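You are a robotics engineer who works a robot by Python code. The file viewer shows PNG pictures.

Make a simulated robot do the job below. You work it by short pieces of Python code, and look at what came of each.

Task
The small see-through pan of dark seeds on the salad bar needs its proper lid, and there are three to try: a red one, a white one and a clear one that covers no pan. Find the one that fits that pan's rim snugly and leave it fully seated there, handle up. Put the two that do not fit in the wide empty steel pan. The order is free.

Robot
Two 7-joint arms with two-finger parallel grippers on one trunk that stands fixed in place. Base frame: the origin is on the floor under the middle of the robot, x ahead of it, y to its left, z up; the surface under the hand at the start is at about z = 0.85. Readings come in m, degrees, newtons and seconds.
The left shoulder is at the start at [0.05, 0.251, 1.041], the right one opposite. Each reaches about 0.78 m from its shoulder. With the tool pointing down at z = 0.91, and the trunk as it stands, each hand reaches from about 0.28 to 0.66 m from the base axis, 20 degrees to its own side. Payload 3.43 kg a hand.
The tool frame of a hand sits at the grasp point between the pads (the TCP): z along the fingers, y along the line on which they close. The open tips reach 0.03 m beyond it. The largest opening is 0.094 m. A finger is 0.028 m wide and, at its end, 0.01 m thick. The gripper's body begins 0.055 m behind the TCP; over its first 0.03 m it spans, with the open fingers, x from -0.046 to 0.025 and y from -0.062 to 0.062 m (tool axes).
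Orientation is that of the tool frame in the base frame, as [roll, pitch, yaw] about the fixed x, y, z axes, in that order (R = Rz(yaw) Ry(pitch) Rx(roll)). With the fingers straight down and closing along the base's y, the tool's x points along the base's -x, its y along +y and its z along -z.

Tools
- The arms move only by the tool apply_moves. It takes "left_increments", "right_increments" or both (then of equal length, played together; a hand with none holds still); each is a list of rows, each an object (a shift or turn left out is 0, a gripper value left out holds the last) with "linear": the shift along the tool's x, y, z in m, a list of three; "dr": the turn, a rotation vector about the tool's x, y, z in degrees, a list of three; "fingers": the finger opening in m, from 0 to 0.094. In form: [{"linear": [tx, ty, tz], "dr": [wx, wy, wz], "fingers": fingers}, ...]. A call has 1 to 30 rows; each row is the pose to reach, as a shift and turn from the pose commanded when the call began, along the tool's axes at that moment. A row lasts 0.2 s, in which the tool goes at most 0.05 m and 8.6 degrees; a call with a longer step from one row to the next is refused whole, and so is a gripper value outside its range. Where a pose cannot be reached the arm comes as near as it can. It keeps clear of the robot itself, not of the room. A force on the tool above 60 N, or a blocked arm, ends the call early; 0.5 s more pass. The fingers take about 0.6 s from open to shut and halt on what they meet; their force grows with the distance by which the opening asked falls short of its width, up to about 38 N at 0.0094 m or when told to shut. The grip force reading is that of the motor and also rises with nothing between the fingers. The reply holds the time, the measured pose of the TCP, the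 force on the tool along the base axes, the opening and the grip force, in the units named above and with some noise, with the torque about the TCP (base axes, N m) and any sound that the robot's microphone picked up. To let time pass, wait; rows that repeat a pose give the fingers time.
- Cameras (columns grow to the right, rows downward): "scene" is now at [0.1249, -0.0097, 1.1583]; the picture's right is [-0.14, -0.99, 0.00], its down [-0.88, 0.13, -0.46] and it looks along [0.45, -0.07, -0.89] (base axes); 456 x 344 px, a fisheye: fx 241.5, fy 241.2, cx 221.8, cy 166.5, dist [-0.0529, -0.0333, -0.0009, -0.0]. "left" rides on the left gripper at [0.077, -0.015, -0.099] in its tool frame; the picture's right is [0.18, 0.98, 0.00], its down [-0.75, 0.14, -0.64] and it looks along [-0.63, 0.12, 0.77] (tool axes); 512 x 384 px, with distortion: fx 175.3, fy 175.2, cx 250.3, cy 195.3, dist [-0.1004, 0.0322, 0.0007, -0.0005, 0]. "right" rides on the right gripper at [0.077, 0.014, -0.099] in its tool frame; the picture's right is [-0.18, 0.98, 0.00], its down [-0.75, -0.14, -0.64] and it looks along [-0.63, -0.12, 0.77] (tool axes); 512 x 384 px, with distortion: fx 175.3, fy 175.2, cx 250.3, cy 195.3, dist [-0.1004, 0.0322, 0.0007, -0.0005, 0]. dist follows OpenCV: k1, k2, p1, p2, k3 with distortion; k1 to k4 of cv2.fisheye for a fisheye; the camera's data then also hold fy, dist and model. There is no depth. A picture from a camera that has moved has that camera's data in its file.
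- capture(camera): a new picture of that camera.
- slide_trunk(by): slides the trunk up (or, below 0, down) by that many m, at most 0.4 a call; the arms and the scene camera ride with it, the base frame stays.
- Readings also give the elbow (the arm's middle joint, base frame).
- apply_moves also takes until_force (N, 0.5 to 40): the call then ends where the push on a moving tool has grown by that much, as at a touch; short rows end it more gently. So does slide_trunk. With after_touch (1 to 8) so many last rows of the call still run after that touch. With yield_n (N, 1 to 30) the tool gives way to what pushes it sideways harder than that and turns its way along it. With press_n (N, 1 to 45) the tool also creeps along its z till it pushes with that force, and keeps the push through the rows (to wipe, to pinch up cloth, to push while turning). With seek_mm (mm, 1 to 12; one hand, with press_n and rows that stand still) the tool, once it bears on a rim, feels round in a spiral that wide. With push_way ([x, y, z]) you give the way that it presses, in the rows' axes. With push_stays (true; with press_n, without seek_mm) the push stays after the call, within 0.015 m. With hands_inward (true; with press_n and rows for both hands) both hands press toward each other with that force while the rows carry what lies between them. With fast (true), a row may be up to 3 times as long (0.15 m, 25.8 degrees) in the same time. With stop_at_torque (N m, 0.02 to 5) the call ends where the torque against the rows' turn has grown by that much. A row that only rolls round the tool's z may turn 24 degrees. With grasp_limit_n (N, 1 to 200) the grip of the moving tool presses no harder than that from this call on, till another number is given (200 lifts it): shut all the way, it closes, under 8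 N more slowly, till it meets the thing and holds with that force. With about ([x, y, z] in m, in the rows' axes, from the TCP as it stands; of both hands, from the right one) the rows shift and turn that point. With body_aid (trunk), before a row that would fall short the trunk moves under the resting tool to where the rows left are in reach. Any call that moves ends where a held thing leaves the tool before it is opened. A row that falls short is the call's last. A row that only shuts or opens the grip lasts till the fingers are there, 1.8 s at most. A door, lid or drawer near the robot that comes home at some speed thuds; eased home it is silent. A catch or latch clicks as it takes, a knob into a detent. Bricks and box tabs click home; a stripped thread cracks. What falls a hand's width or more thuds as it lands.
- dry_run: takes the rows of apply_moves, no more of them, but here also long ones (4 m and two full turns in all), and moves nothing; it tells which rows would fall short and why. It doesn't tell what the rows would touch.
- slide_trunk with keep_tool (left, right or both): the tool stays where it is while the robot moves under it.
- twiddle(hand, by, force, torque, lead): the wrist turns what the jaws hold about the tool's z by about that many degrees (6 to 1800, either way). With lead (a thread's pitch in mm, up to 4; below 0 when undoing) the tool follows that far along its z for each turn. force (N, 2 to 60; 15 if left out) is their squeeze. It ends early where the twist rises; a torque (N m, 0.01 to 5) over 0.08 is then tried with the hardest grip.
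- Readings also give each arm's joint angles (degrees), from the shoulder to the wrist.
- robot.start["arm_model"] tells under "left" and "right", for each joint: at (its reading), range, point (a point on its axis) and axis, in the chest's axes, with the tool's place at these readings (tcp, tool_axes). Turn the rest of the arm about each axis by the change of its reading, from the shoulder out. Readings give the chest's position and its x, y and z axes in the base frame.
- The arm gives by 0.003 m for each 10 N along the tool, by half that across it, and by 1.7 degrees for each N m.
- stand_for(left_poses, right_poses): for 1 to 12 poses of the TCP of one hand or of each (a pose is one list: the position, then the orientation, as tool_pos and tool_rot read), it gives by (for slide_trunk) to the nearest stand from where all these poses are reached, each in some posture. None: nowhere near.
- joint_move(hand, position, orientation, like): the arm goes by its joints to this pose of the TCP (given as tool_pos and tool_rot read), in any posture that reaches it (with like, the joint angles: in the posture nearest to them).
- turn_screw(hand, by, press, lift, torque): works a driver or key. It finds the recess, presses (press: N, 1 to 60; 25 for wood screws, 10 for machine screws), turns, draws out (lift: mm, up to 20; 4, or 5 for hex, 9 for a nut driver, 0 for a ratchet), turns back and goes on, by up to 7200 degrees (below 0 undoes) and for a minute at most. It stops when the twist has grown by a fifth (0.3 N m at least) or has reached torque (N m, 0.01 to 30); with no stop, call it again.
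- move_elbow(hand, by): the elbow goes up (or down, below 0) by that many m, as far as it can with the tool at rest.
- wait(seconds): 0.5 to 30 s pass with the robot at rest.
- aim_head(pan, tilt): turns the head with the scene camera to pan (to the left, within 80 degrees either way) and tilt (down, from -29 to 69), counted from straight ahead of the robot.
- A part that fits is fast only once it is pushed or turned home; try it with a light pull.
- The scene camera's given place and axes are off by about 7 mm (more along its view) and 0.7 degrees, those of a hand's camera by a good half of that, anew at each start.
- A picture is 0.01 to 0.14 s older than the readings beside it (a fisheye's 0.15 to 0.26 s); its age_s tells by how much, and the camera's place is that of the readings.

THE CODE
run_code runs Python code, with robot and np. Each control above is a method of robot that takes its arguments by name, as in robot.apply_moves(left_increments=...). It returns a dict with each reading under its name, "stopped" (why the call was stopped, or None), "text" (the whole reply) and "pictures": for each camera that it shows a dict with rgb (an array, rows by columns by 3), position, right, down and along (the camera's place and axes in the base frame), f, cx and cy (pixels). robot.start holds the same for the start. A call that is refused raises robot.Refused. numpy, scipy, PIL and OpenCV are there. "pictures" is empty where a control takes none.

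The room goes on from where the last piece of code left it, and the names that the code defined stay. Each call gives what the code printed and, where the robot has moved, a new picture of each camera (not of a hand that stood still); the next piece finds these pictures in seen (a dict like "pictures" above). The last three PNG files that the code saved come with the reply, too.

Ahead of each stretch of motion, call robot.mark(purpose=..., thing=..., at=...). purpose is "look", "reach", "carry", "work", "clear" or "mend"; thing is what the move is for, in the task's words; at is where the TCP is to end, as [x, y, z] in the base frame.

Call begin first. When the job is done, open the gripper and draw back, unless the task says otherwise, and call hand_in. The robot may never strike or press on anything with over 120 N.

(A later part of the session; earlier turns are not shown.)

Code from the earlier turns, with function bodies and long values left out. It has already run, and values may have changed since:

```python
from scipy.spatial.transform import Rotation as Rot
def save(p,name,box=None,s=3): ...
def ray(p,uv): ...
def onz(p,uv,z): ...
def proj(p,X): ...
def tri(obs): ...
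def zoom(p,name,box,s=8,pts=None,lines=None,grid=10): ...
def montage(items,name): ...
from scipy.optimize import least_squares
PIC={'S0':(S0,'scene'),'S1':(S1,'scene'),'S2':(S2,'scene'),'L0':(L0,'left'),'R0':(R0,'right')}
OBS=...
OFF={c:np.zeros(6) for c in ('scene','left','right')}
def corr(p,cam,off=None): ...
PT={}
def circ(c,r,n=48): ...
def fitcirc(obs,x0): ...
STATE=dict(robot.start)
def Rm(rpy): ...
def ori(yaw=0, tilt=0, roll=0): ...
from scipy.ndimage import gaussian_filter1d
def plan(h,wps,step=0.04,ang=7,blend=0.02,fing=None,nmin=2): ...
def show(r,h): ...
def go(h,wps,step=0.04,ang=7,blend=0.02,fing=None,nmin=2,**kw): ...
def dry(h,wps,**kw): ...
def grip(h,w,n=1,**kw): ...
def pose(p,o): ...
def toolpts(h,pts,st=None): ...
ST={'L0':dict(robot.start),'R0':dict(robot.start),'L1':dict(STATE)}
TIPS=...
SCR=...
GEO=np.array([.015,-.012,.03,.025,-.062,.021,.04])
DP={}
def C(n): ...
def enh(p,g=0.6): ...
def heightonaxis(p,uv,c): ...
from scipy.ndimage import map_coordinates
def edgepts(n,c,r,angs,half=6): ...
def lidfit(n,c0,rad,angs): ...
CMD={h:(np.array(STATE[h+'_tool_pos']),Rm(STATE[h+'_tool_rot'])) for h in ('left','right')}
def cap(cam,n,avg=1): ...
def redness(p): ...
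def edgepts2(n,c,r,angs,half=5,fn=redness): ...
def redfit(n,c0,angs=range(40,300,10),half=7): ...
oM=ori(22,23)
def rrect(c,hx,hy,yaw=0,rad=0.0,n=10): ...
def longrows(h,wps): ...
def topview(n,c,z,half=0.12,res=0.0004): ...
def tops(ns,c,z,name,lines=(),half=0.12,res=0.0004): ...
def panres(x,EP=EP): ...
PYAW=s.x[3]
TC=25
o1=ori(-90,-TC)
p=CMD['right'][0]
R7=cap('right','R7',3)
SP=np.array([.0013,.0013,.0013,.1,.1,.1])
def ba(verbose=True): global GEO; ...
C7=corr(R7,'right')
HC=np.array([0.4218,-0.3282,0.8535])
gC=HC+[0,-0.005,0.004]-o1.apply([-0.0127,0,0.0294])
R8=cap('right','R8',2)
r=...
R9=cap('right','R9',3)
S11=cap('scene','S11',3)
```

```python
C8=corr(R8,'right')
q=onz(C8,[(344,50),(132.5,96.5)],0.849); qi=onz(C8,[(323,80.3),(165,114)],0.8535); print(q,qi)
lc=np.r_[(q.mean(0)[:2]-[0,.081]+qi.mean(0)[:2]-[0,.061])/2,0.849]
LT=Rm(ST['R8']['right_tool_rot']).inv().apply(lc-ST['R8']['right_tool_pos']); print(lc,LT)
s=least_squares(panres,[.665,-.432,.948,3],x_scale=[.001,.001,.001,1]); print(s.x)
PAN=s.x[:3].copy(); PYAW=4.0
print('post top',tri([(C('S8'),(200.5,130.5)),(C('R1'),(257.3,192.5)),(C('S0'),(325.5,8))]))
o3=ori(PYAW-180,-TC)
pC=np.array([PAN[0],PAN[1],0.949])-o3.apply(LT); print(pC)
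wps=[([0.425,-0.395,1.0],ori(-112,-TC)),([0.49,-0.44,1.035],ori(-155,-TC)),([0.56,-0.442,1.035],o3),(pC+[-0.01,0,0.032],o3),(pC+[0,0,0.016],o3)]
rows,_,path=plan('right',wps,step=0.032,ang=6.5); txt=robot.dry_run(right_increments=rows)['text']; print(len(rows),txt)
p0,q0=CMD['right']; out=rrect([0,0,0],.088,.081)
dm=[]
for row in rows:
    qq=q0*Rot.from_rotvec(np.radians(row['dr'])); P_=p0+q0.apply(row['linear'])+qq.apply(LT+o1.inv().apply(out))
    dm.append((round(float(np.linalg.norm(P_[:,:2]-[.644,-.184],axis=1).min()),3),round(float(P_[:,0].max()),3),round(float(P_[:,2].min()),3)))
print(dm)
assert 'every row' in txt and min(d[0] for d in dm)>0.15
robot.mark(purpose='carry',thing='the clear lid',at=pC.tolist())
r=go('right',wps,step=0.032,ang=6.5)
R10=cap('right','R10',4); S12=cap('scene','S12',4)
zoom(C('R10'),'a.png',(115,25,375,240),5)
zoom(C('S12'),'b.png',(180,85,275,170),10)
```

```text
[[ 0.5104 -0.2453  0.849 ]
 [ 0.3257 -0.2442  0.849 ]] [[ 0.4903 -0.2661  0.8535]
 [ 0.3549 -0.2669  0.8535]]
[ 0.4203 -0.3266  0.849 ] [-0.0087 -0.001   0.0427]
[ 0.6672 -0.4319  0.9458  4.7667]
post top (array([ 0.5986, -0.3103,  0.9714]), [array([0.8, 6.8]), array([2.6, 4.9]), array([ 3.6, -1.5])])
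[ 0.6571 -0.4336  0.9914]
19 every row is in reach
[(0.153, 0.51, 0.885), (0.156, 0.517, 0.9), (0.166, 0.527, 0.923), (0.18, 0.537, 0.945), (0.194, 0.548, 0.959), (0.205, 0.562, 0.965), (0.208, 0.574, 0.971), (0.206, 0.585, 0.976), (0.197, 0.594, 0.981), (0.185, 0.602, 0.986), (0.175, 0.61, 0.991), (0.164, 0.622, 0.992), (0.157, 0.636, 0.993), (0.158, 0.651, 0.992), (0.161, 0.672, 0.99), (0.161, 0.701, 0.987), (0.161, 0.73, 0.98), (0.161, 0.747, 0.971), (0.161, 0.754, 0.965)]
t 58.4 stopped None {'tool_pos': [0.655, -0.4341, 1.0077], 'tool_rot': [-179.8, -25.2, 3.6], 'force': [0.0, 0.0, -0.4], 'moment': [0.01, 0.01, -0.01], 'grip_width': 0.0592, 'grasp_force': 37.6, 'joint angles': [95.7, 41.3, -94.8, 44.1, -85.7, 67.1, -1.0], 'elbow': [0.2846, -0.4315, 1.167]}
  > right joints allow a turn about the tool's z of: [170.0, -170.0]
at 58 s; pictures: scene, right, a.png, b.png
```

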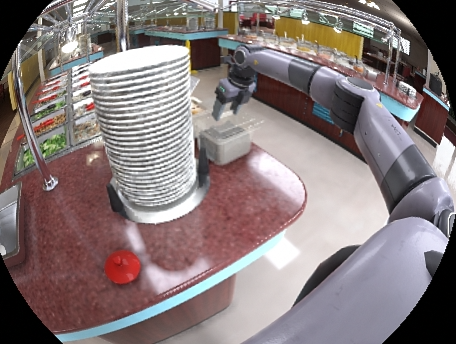

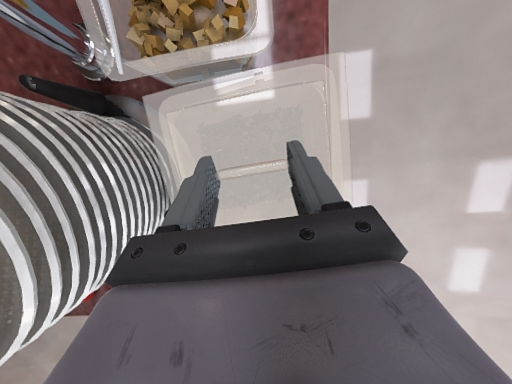

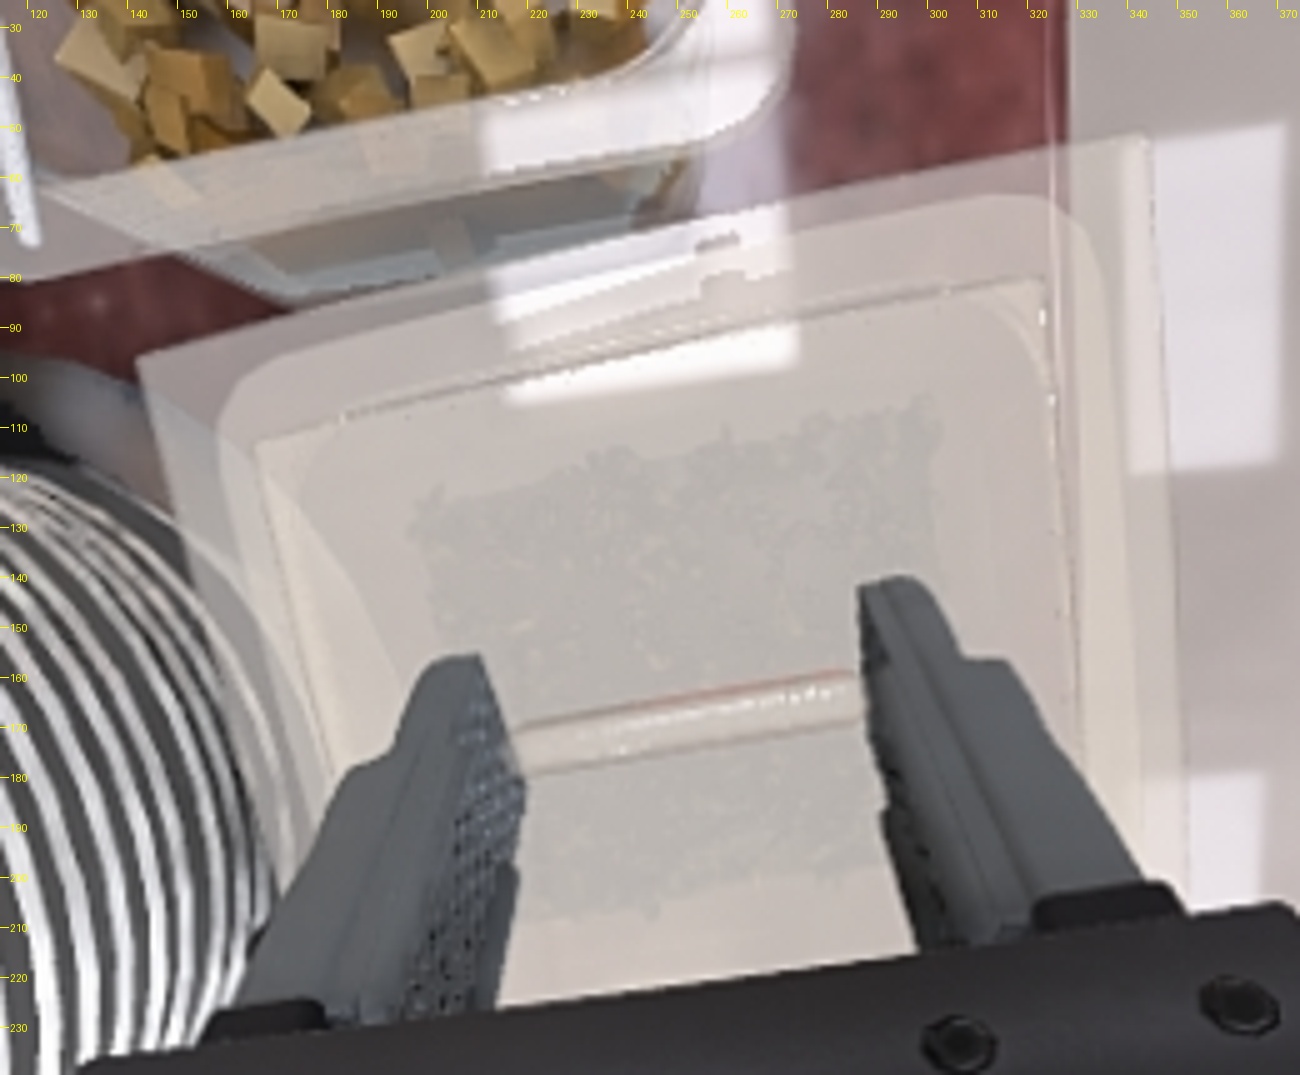

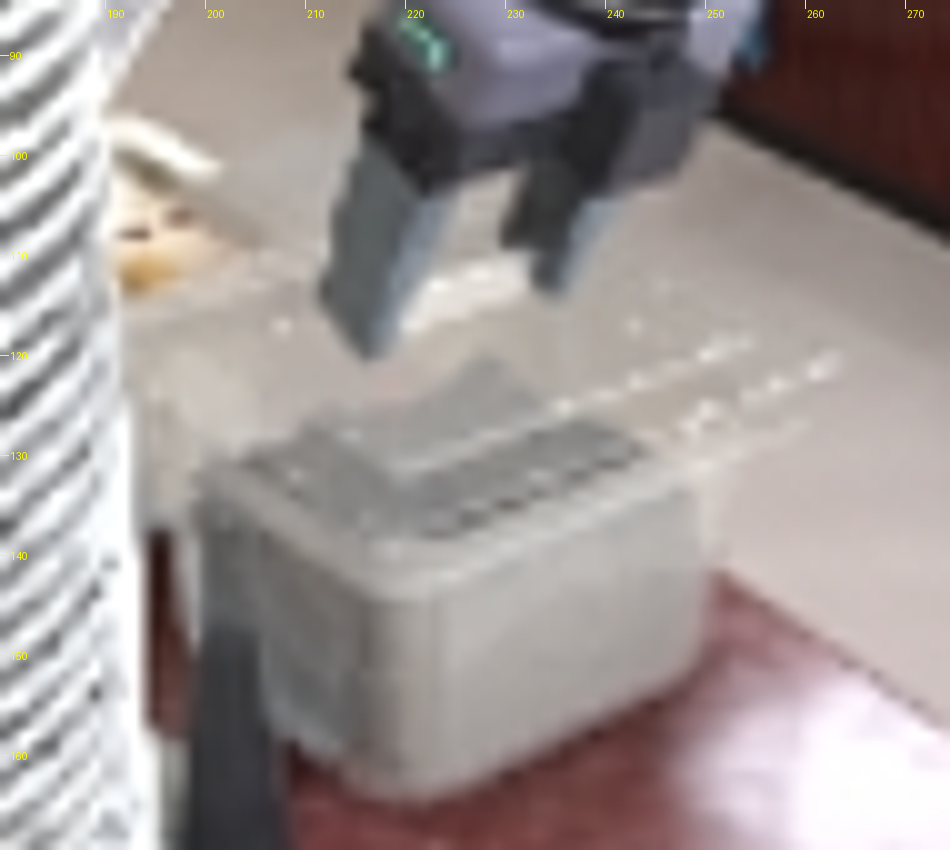

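```python
def refine(n,pts,nrm,half=2.5):
    g=np.asarray(PIC[n][0]['rgb']).astype(float); out=[]; nn=np.array(nrm,float); nn/=np.linalg.norm(nn); tg=np.array([-nn[1],nn[0]])
    for u in pts:
        s=np.arange(-half-2,half+2.01,.1)
        prof=np.mean([[map_coordinates(g[:,:,ch],((np.array(u)+s[:,None]*nn+k*tg)[:,::-1]).T,order=1) for k in range(-3,4)] for ch in range(3)],1)
        v=np.abs(np.gradient(gaussian_filter1d(prof,5,axis=1),axis=1)).sum(0); v[np.abs(s)>half]=0
        out.append(np.array(u)+s[np.argmax(v)]*nn)
    return np.array(out)
NR={'F':(.22,1),'L':(1,-.22),'R':(1,-.06)}
panE={'F':[(178,93),(200,87),(285,67.7),(300,65)],'L':[(159,122),(160.5,131),(162,140)],'R':[(336,93),(338.5,128),(340,150),(341.5,170),(342.5,190)]}
lidE={'F':[(150,93.3),(165,88.8),(282,61.7),(300,58.5),(317,55.5)],'L':[(145.5,110),(148,121),(152,137)],'R':[(345,65),(347,100),(348.5,135),(350,165),(351.5,195)]}
panE={k:refine('R10',v,NR[k]) for k,v in panE.items()}; lidE={k:refine('R10',v,NR[k]) for k,v in lidE.items()}
def fitrect(n,E_,z=None,z0=.95):
    if z is None:
        s=least_squares(lambda x:panres(x,{n:E_}),[.665,-.432,z0,3],x_scale=[.001,.001,.001,1],loss='soft_l1',f_scale=.0005); x=s.x
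    else:
        s=least_squares(lambda x:panres(np.array([x[0],x[1],z,x[2]]),{n:E_}),[.665,-.432,3],x_scale=[.001,.001,1]); x=np.array([s.x[0],s.x[1],z,s.x[2]])
    print(x,np.round(s.fun*1000,1)); return x
xp=fitrect('R10',panE); xl=fitrect('R10',lidE)
xp2=fitrect('R10',panE,.946); xl2=fitrect('R10',lidE,.9653)
print(xp-xl,xp2-xl2,CMD['right'][0])
zoom(C('R10'),'a.png',(115,25,375,240),5,lines=[rrect(xp[:3],.081,.088,xp[3],.018),rrect(xl[:3],.081,.088,xl[3])])
zoom(C('S12'),'b.png',(180,85,275,170),10,lines=[rrect(xp[:3],.081,.088,xp[3],.018),rrect(xl[:3],.081,.088,xl[3])])
```

```text
[ 0.6677 -0.4333  0.9463  3.8985] [-0.1 -0.1  0.1  0.1 -0.3 -0.3  3.8  0.  -0.1 -0.2 -0.2  3. ]
[ 0.666  -0.4338  0.9659  3.5875] [-0.1  0.   0.   0.   0.  -0.   0.   0.  -0.2 -0.3  0.6  1.  -0.5]
[ 0.6678 -0.4325  0.946   3.7197] [-0.3 -0.2  0.2  0.3 -0.8 -0.7  3.3 -0.6 -0.9 -1.1 -1.2  2. ]
[ 0.6663 -0.4338  0.9653  3.6563] [-0.   0.1 -0.  -0.  -0.   0.3  0.3  0.3 -0.6 -0.6  0.3  0.7 -0.7]
[ 0.0017  0.0005 -0.0197  0.3109] [ 0.0015  0.0012 -0.0193  0.0635] [ 0.6571 -0.4336  1.0074]
at 58 s; pictures: a.png, b.png
```

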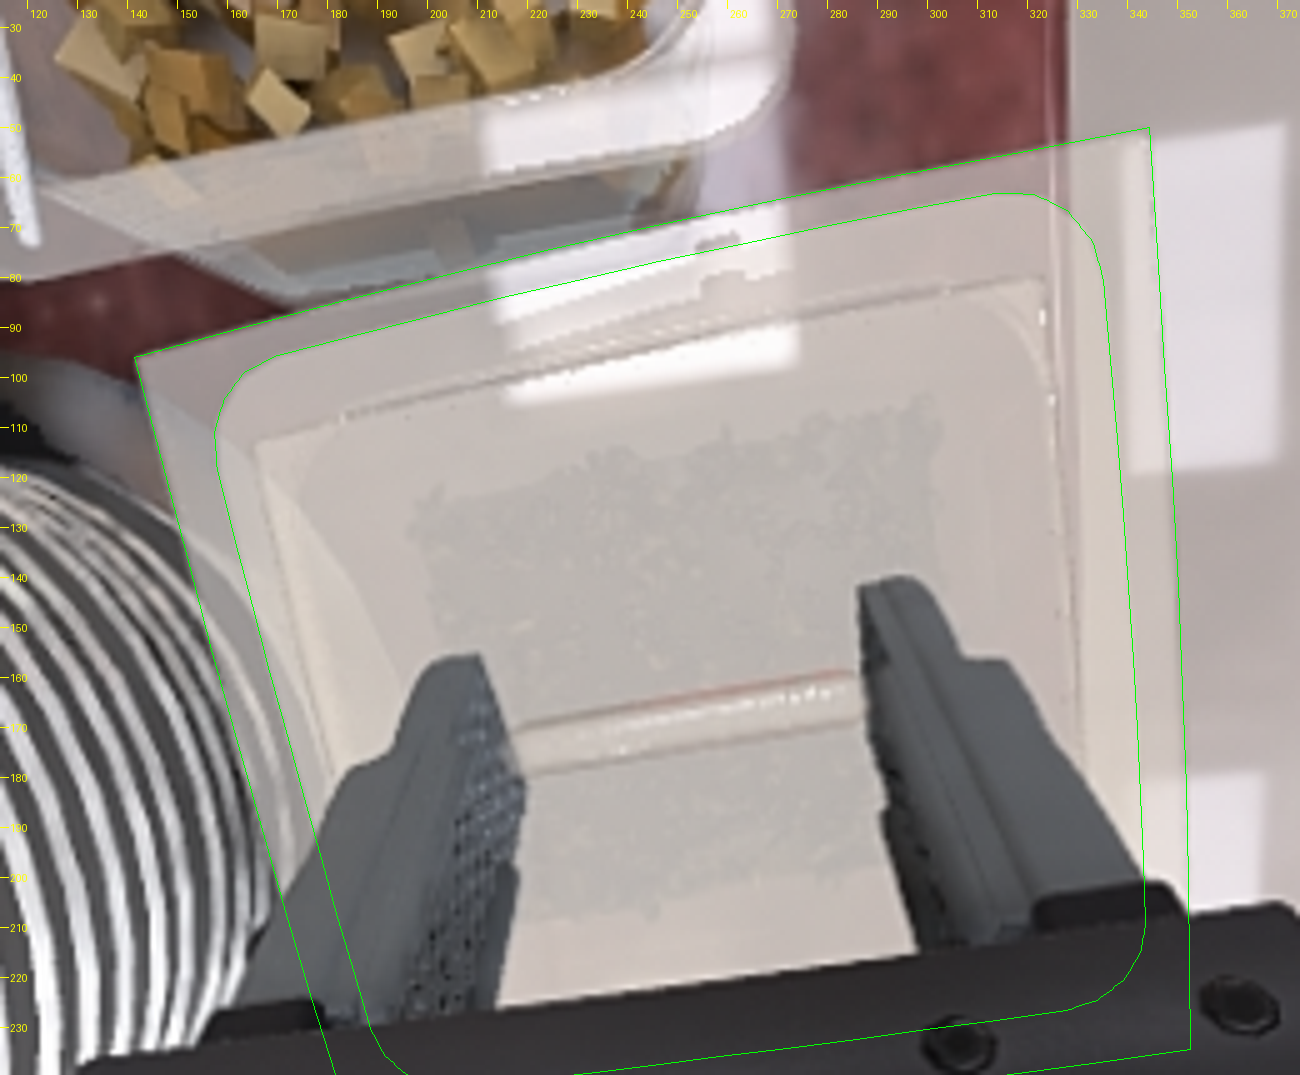

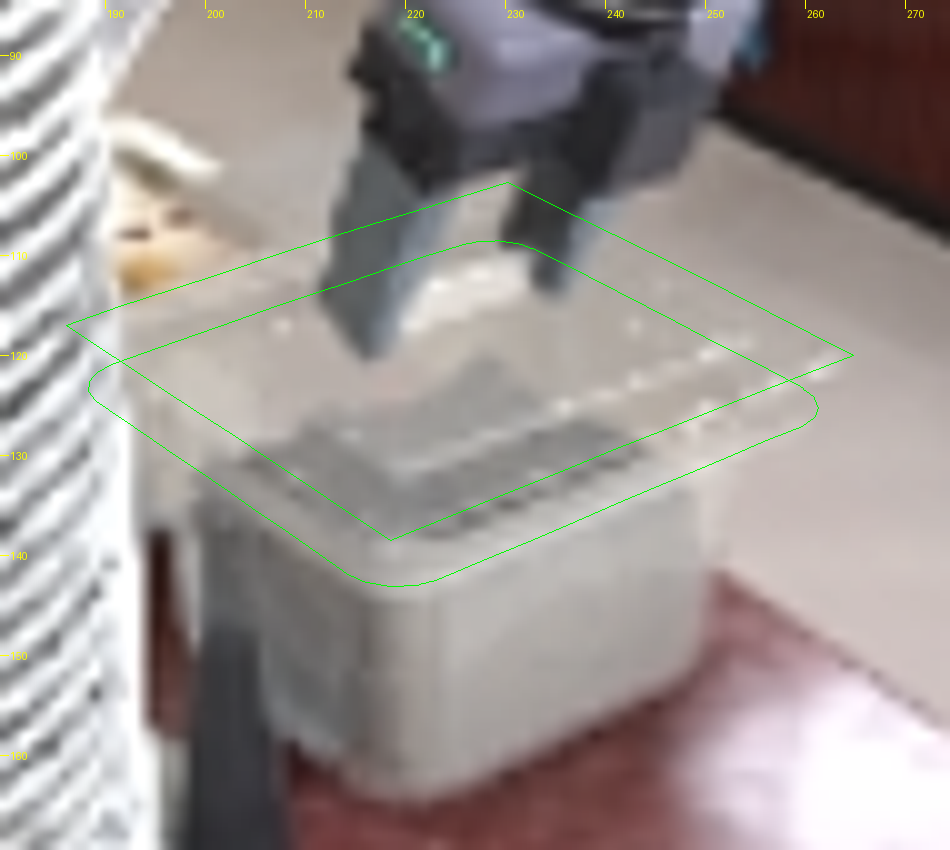

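```python
o3=ori(PYAW+0.25-180,-TC); pC=pC+[0.0015,0.0005,0]
robot.mark(purpose='carry',thing='the clear lid',at=pC.tolist())
r=go('right',[(pC+[0,0,0.004],o3)],step=0.008,until_force=4)
R11=cap('right','R11',5)
def contrast(p,lo=120,hi=235):
    q=dict(p); q['rgb']=np.clip((np.asarray(p['rgb'])-lo)/(hi-lo),0,1)*255; return q
zoom(contrast(C('R11'),70,235),'a.png',(125,35,365,215),6)
```

```text
t 59.7 stopped None {'tool_pos': [0.6561, -0.4338, 0.996], 'tool_rot': [-180.0, -25.1, 4.0], 'force': [-0.3, -0.7, -0.3], 'moment': [0.01, 0.01, 0.0], 'grip_width': 0.0592, 'grasp_force': 38.1, 'joint angles': [94.3, 41.1, -94.7, 43.5, -85.4, 65.9, -2.1], 'elbow': [0.2876, -0.4302, 1.1615]}
  > right joints allow a turn about the tool's z of: [170.0, -170.0]
at 60 s; pictures: scene, right, a.png
```

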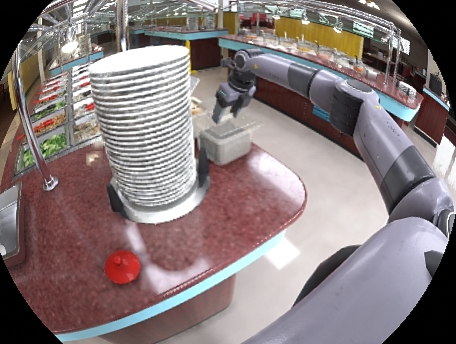

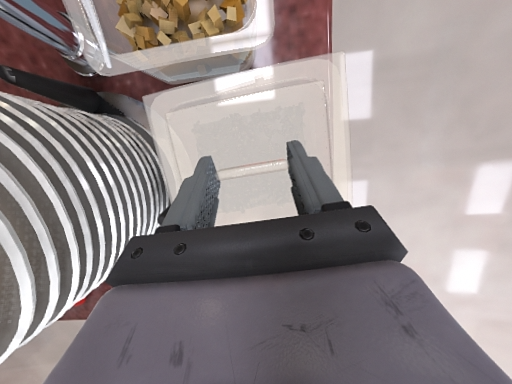

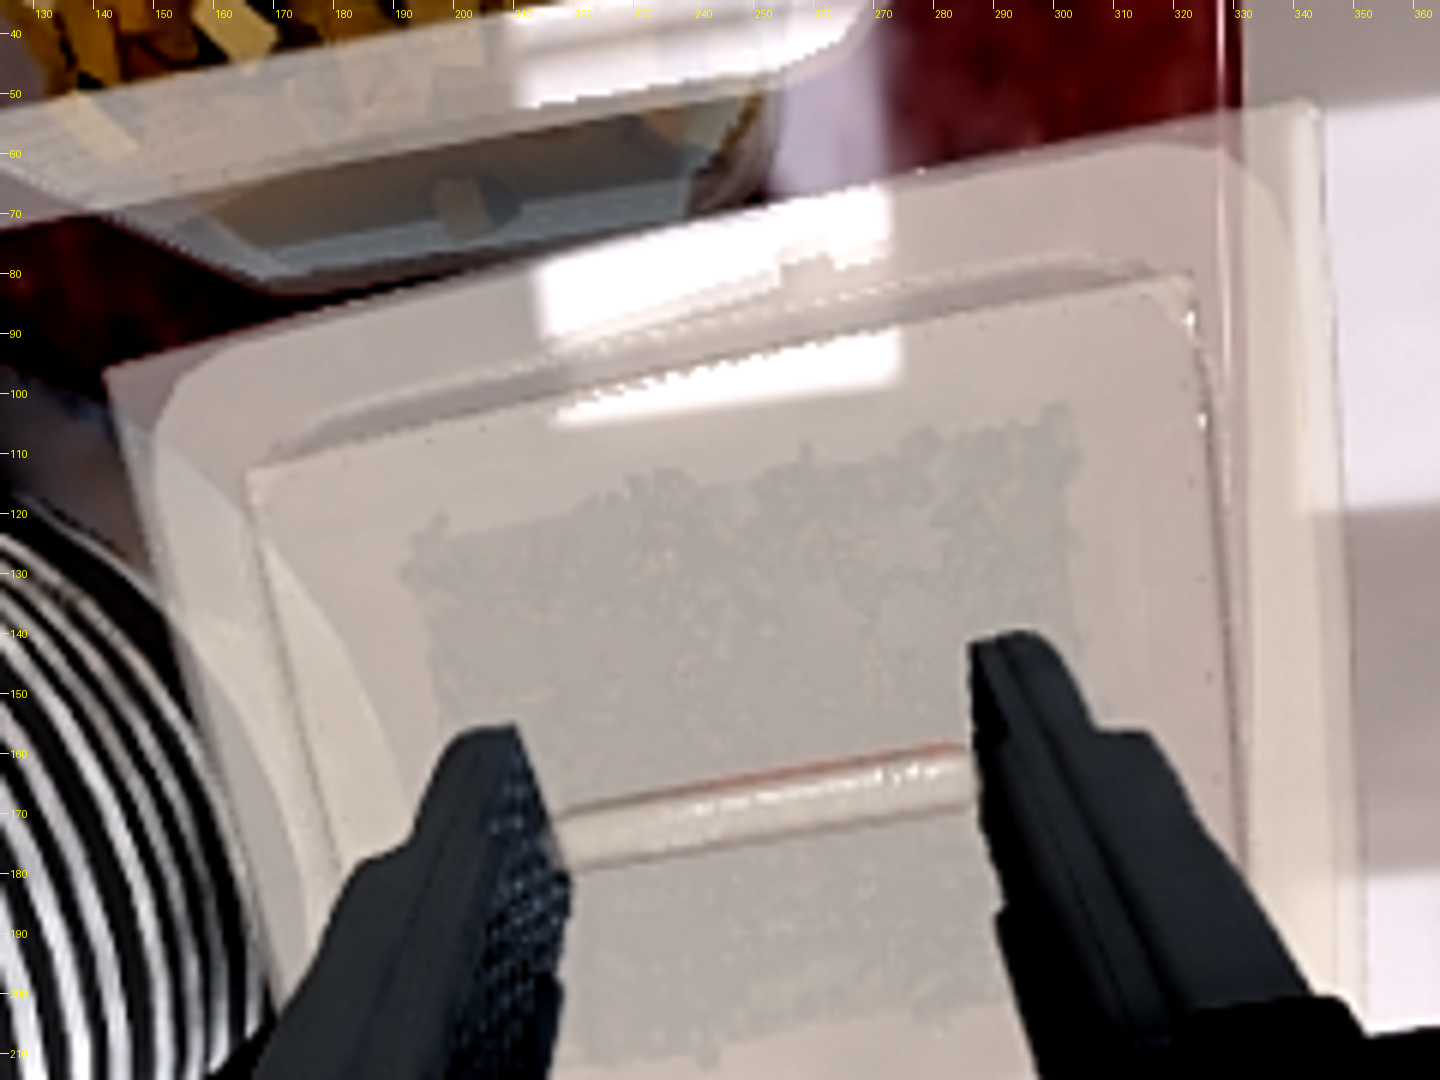

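```python
panE={'F':[(168,90.5),(282,63.9),(300,60.7),(312,58.8)],'L':[(151,118),(153,128),(159,155),(163,172)],'R':[(343,125),(344,140),(345,160),(346.5,190)]}
panE={k:refine('R11',v,NR[k],half=0.7 if k=='F' else 1.3) for k,v in panE.items()}; print(panE)
xp=fitrect('R11',panE); xl=fitrect('R11',lidE); d=xp-xl; print(d)
assert np.abs(d[:2]).max()<0.003 and abs(d[3])<1
pC=pC+[d[0]*0.7,d[1]*0.7,0]
robot.mark(purpose='carry',thing='the clear lid',at=pC.tolist())
r=go('right',[(pC-[0,0,0.009],o3)],step=0.003,until_force=6)
R12=cap('right','R12',5); S13=cap('scene','S13',4)
zoom(contrast(C('R12'),70,235),'a.png',(125,35,365,215),6)
zoom(S13,'b.png',(180,85,275,170),10)
```

```text
{'F': array([[167.8496,  89.8163],
       [281.8496,  63.2163],
       [300.1289,  61.286 ],
       [312.0215,  58.8977]]), 'L': array([[150.707 , 118.0645],
       [153.0977, 127.9785],
       [157.7304, 155.2793],
       [161.7304, 172.2793]]), 'R': array([[343.4991, 124.9701],
       [344.4991, 139.9701],
       [345.3993, 159.976 ],
       [347.598 , 189.9341]])}
[ 0.6687 -0.4321  0.9464  3.5958] [-0.2  0.9 -0.2 -0.  -1.5 -1.4  1.   1.6  0.3  0.1  0.1 -1.1]
[ 0.6678 -0.4344  0.9523  4.1569] [-0.1  0.   0.   0.   0.  -0.   0.   0.  -0.3 -0.3  0.6  1.  -0.4]
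[ 0.0009  0.0023 -0.0058 -0.5611]
t 61.4 stopped stopped in row 6 (right hand): the force on the tool changed by as much as was asked; the commanded pose now lies on the row's line, as far along as the tool got {'tool_pos': [0.6556, -0.4328, 0.9919], 'tool_rot': [-180.0, -24.9, 4.2], 'force': [0.2, -0.3, 0.0], 'moment': [0.02, 0.04, -0.01], 'grip_width': 0.0592, 'grasp_force': 37.6, 'joint angles': [94.0, 40.9, -94.7, 43.6, -85.6, 65.8, -1.8], 'elbow': [0.2881, -0.433, 1.1578]}
  > right joints allow a turn about the tool's z of: [170.0, -170.0]
  > stopped in row 6 (right hand): the force on the tool changed by as much as was asked; the commanded pose now lies on the row's line, as far along as the tool got
at 61 s; pictures: scene, right, a.png, b.png
```

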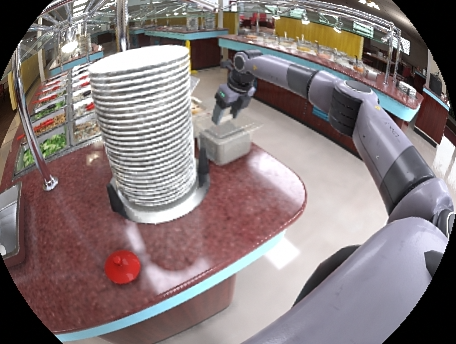

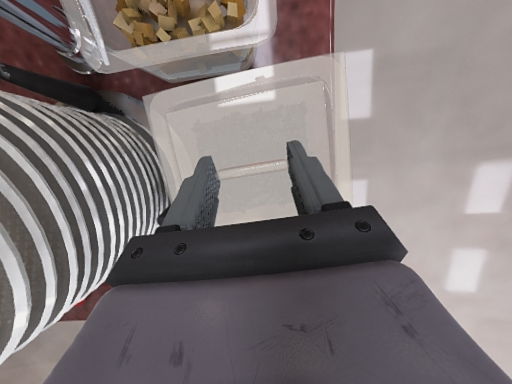

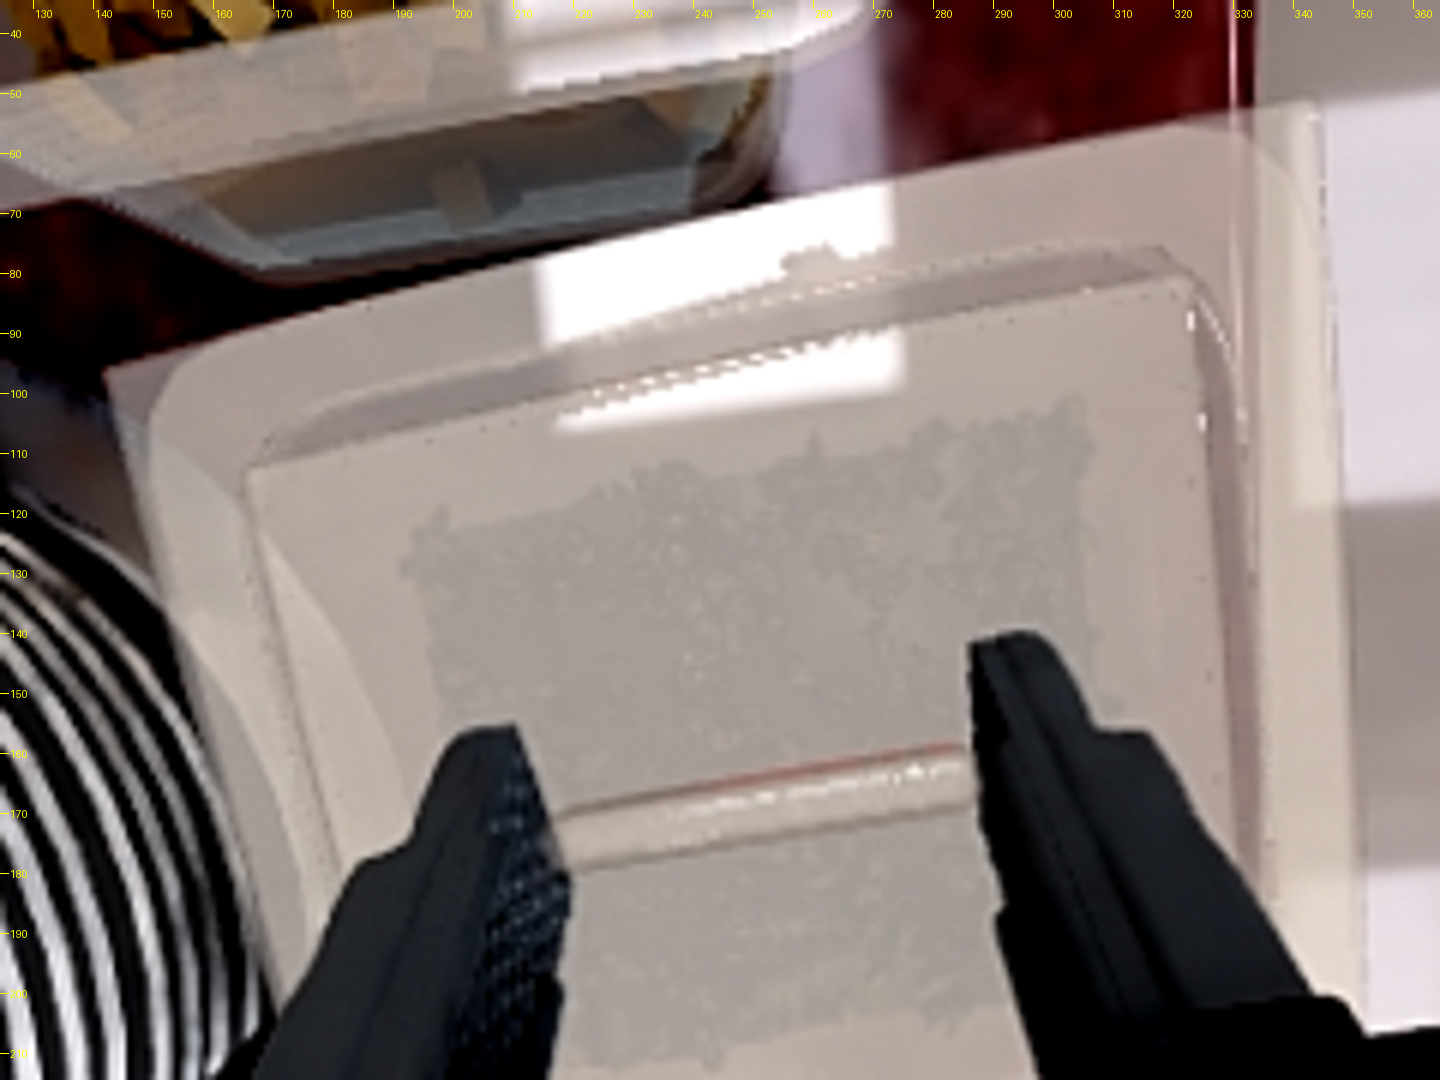

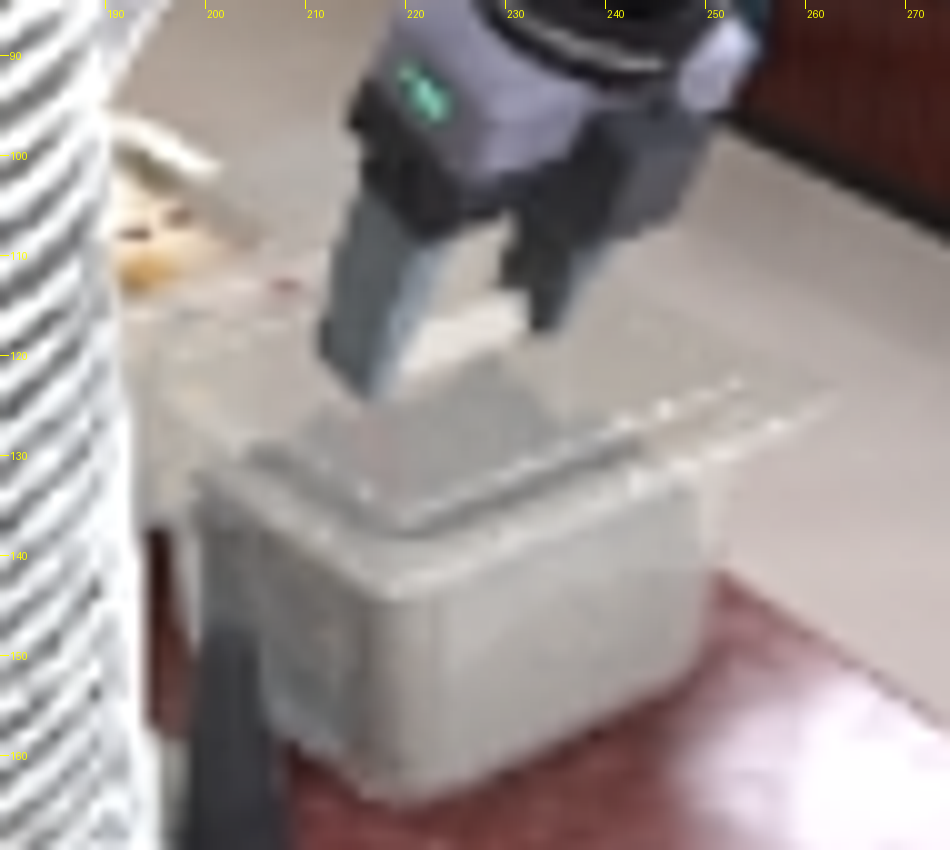

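```python
robot.mark(purpose='work',thing='the clear lid',at=CMD['right'][0].tolist())
r=robot.apply_moves(right_increments=[{'linear':[0,0,0]}]*4,press_n=15,push_way=CMD['right'][1].inv().apply([0,0,-1]).tolist()); STATE.update(r); show(r,'right')
CMD['right']=(np.array(r['right_tool_pos']),Rm(r['right_tool_rot']))
R13=cap('right','R13',5)
zoom(contrast(C('R13'),70,235),'a.png',(125,35,365,215),6)
```

```text
t 62.4 stopped None {'tool_pos': [0.656, -0.4332, 0.9919], 'tool_rot': [179.9, -25.2, 4.2], 'force': [0.8, -2.7, 13.6], 'mean force': [0.95, -1.67, 9.76], 'moment': [-0.04, 0.22, 0.06], 'grip_width': 0.0592, 'grasp_force': 37.8, 'joint angles': [93.7, 40.7, -94.5, 42.8, -85.5, 65.5, -2.4], 'elbow': [0.2892, -0.4298, 1.1588]}
  > right joints allow a turn about the tool's z of: [170.0, -170.0]
at 62 s; pictures: scene, a.png
```

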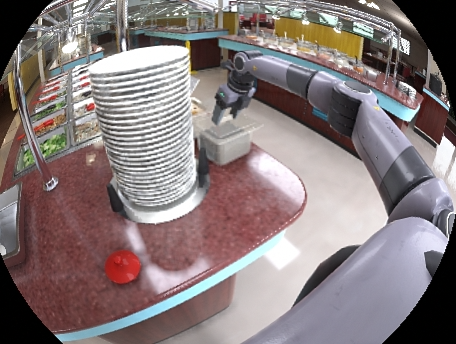

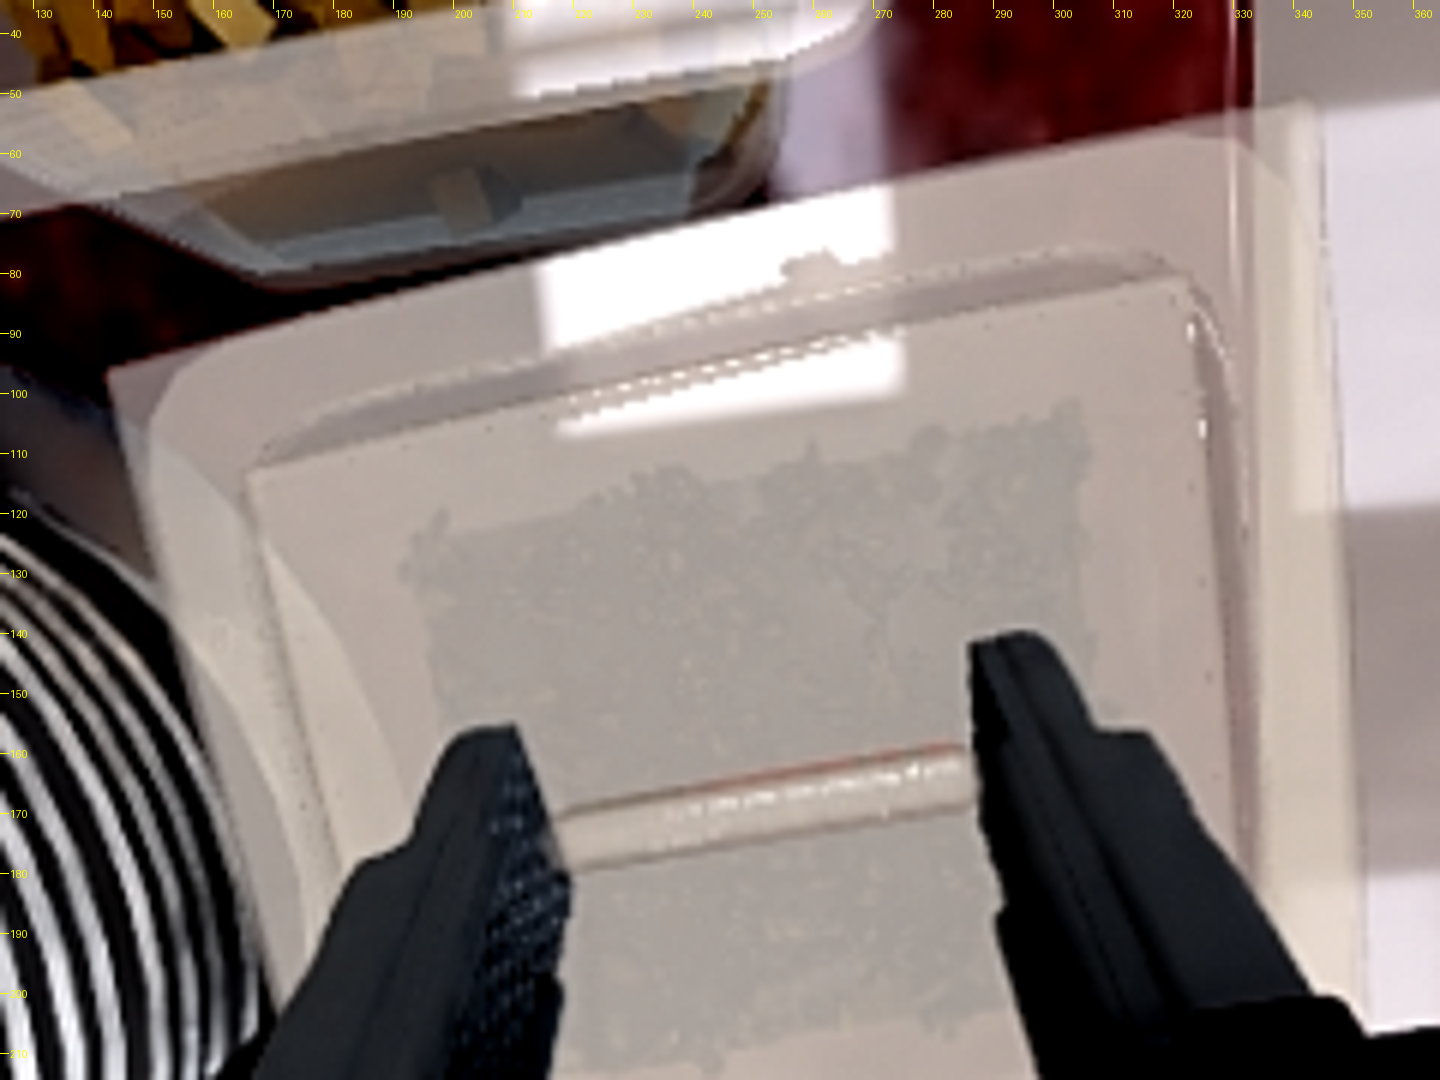

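```python
r=robot.wait(seconds=0.5); STATE.update(r); show(r,'right')
```

```text
t 62.9 stopped None {'tool_pos': [0.656, -0.4332, 0.9919], 'tool_rot': [179.9, -25.2, 4.2], 'force': [1.0, -2.5, 13.4], 'mean force': [0.76, -1.89, 13.39], 'moment': [-0.02, 0.23, 0.05], 'grip_width': 0.0592, 'grasp_force': 37.7, 'joint angles': [93.7, 40.7, -94.5, 42.9, -85.5, 65.5, -2.3], 'elbow': [0.2892, -0.4298, 1.1588]}
at 63 s; pictures: scene
```

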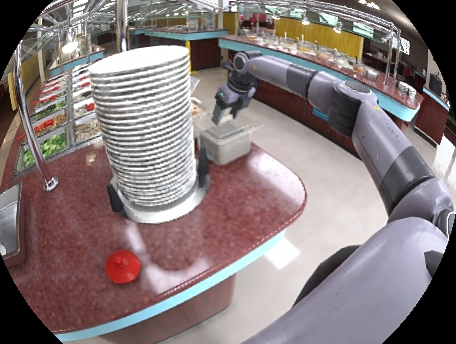

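```python
REST=np.array([0.44,-0.42,1.09])
robot.mark(purpose='clear',thing='the clear lid',at=REST.tolist())
r=robot.apply_moves(right_increments=[{'linear':CMD['right'][1].inv().apply([0,0,0.0032]).tolist()}]); STATE.update(r); show(r,'right')
assert r['right_tool_pos'][2]<0.9935 and r['right_force'][2]<6
r=grip('right',0.084)
p,q=CMD['right']
r=go('right',[(p+[-0.012,0,0.06],q)],step=0.03)
R14=cap('right','R14',5); S14=cap('scene','S14',4)
zoom(contrast(C('R14'),60,240),'a.png',(150,45,350,230),6)
zoom(S14,'b.png',(180,85,275,170),10)
```

```text
t 63.2 stopped None {'tool_pos': [0.656, -0.4332, 0.9919], 'tool_rot': [179.9, -25.2, 4.2], 'force': [0.9, -2.1, 10.4], 'moment': [-0.03, 0.07, 0.06], 'grip_width': 0.0592, 'grasp_force': 37.6, 'joint angles': [93.7, 40.8, -94.5, 43.1, -85.6, 65.5, -2.2], 'elbow': [0.2892, -0.4298, 1.1588]}
  > right joints allow a turn about the tool's z of: [170.0, -170.0]
Traceback (most recent call last):
  File "code40", line 5, in <module>
    assert r['right_tool_pos'][2]<0.9935 and r['right_force'][2]<6
           ^^^^^^^^^^^^^^^^^^^^^^^^^^^^^^^^^^^^^^^^^^^^^^^^^^^^^^^
AssertionError
at 63 s; pictures: scene
```

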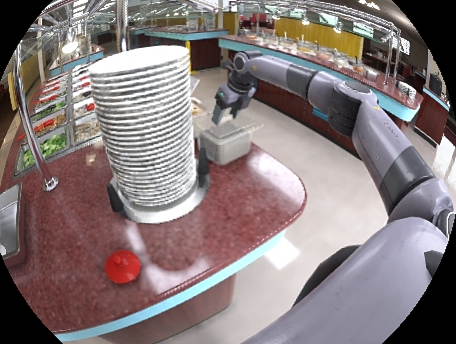

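```python
r=robot.wait(seconds=0.5); STATE.update(r); show(r,'right')
assert r['right_tool_pos'][2]<0.9935 and r['right_mean force'][2]<6
r=grip('right',0.084)
p,q=CMD['right']
r=go('right',[(p+[-0.012,0,0.06],q)],step=0.03)
R14=cap('right','R14',5); S14=cap('scene','S14',4)
zoom(contrast(C('R14'),60,240),'a.png',(150,45,350,230),6)
zoom(S14,'b.png',(180,85,275,170),10)
```

```text
t 63.7 stopped None {'tool_pos': [0.656, -0.4332, 0.9919], 'tool_rot': [179.9, -25.2, 4.2], 'force': [0.6, -1.2, 9.8], 'mean force': [0.49, -1.55, 10.6], 'moment': [-0.03, 0.08, -0.01], 'grip_width': 0.0592, 'grasp_force': 37.7, 'joint angles': [93.7, 40.8, -94.5, 43.1, -85.6, 65.5, -2.2], 'elbow': [0.2904, -0.4308, 1.1597]}
Traceback (most recent call last):
  File "code41", line 3, in <module>
    assert r['right_tool_pos'][2]<0.9935 and r['right_mean force'][2]<6
           ^^^^^^^^^^^^^^^^^^^^^^^^^^^^^^^^^^^^^^^^^^^^^^^^^^^^^^^^^^^^
AssertionError
at 64 s; pictures: scene
```

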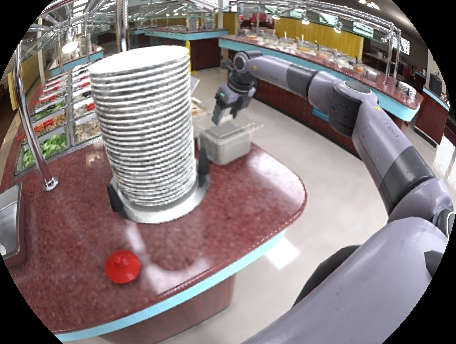

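```python
for i in range(4):
    f=STATE['right_force'][2]
    if f<2.5: break
    r=robot.apply_moves(right_increments=[{'linear':CMD['right'][1].inv().apply([0,0,max(0.0012,0.00032*f)]).tolist()}]); STATE.update(r); show(r,'right')
assert STATE['right_tool_pos'][2]<0.9935 and STATE['right_force'][2]<2.5
r=grip('right',0.084)
p,q=CMD['right']
r=go('right',[(p+[-0.012,0,0.06],q)],step=0.03)
R14=cap('right','R14',5); S14=cap('scene','S14',4)
zoom(contrast(C('R14'),60,240),'a.png',(150,45,350,230),6)
zoom(S14,'b.png',(180,85,275,170),10)
```

```text
t 64.1 stopped None {'tool_pos': [0.656, -0.4332, 0.9919], 'tool_rot': [179.9, -25.2, 4.2], 'force': [-0.1, -0.9, 6.1], 'moment': [-0.01, -0.06, -0.02], 'grip_width': 0.0592, 'grasp_force': 37.2, 'joint angles': [93.8, 40.9, -94.5, 43.4, -85.6, 65.5, -2.1], 'elbow': [0.2904, -0.4308, 1.1597]}
  > right joints allow a turn about the tool's z of: [170.0, -170.0]
t 64.5 stopped None {'tool_pos': [0.656, -0.4332, 0.9919], 'tool_rot': [179.9, -25.2, 4.2], 'force': [-1.4, 0.0, 2.4], 'moment': [-0.01, -0.07, 0.02], 'grip_width': 0.0592, 'grasp_force': 38.2, 'joint angles': [93.8, 41.0, -94.5, 43.5, -85.7, 65.5, -2.0], 'elbow': [0.2886, -0.4321, 1.1612]}
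  > right joints allow a turn about the tool's z of: [170.0, -170.0]
t 65.3 stopped None {'tool_pos': [0.6562, -0.4326, 0.9938], 'tool_rot': [-179.9, -25.0, 4.2], 'force': [0.2, -1.0, 2.7], 'mean force': [-0.64, 0.26, 2.62], 'moment': [-0.12, -0.01, 0.0], 'grip_width': 0.0843, 'grasp_force': 0.1, 'joint angles': [93.8, 40.7, -94.5, 42.9, -85.5, 65.8, -2.3], 'elbow': [0.2879, -0.4293, 1.1577]}
  > right joints allow a turn about the tool's z of: [170.0, -170.0]
t 66.8 stopped None {'tool_pos': [0.6433, -0.4332, 1.049], 'tool_rot': [-179.6, -24.7, 4.1], 'force': [0.1, 0.4, -0.4], 'moment': [0.0, 0.0, 0.01], 'grip_width': 0.0843, 'grasp_force': 0.0, 'joint angles': [100.1, 42.9, -93.8, 46.6, -86.2, 72.4, -0.5], 'elbow': [0.2744, -0.4373, 1.1823]}
  > right joints allow a turn about the tool's z of: [170.0, -170.0]
at 67 s; pictures: scene, right, a.png, b.png
```

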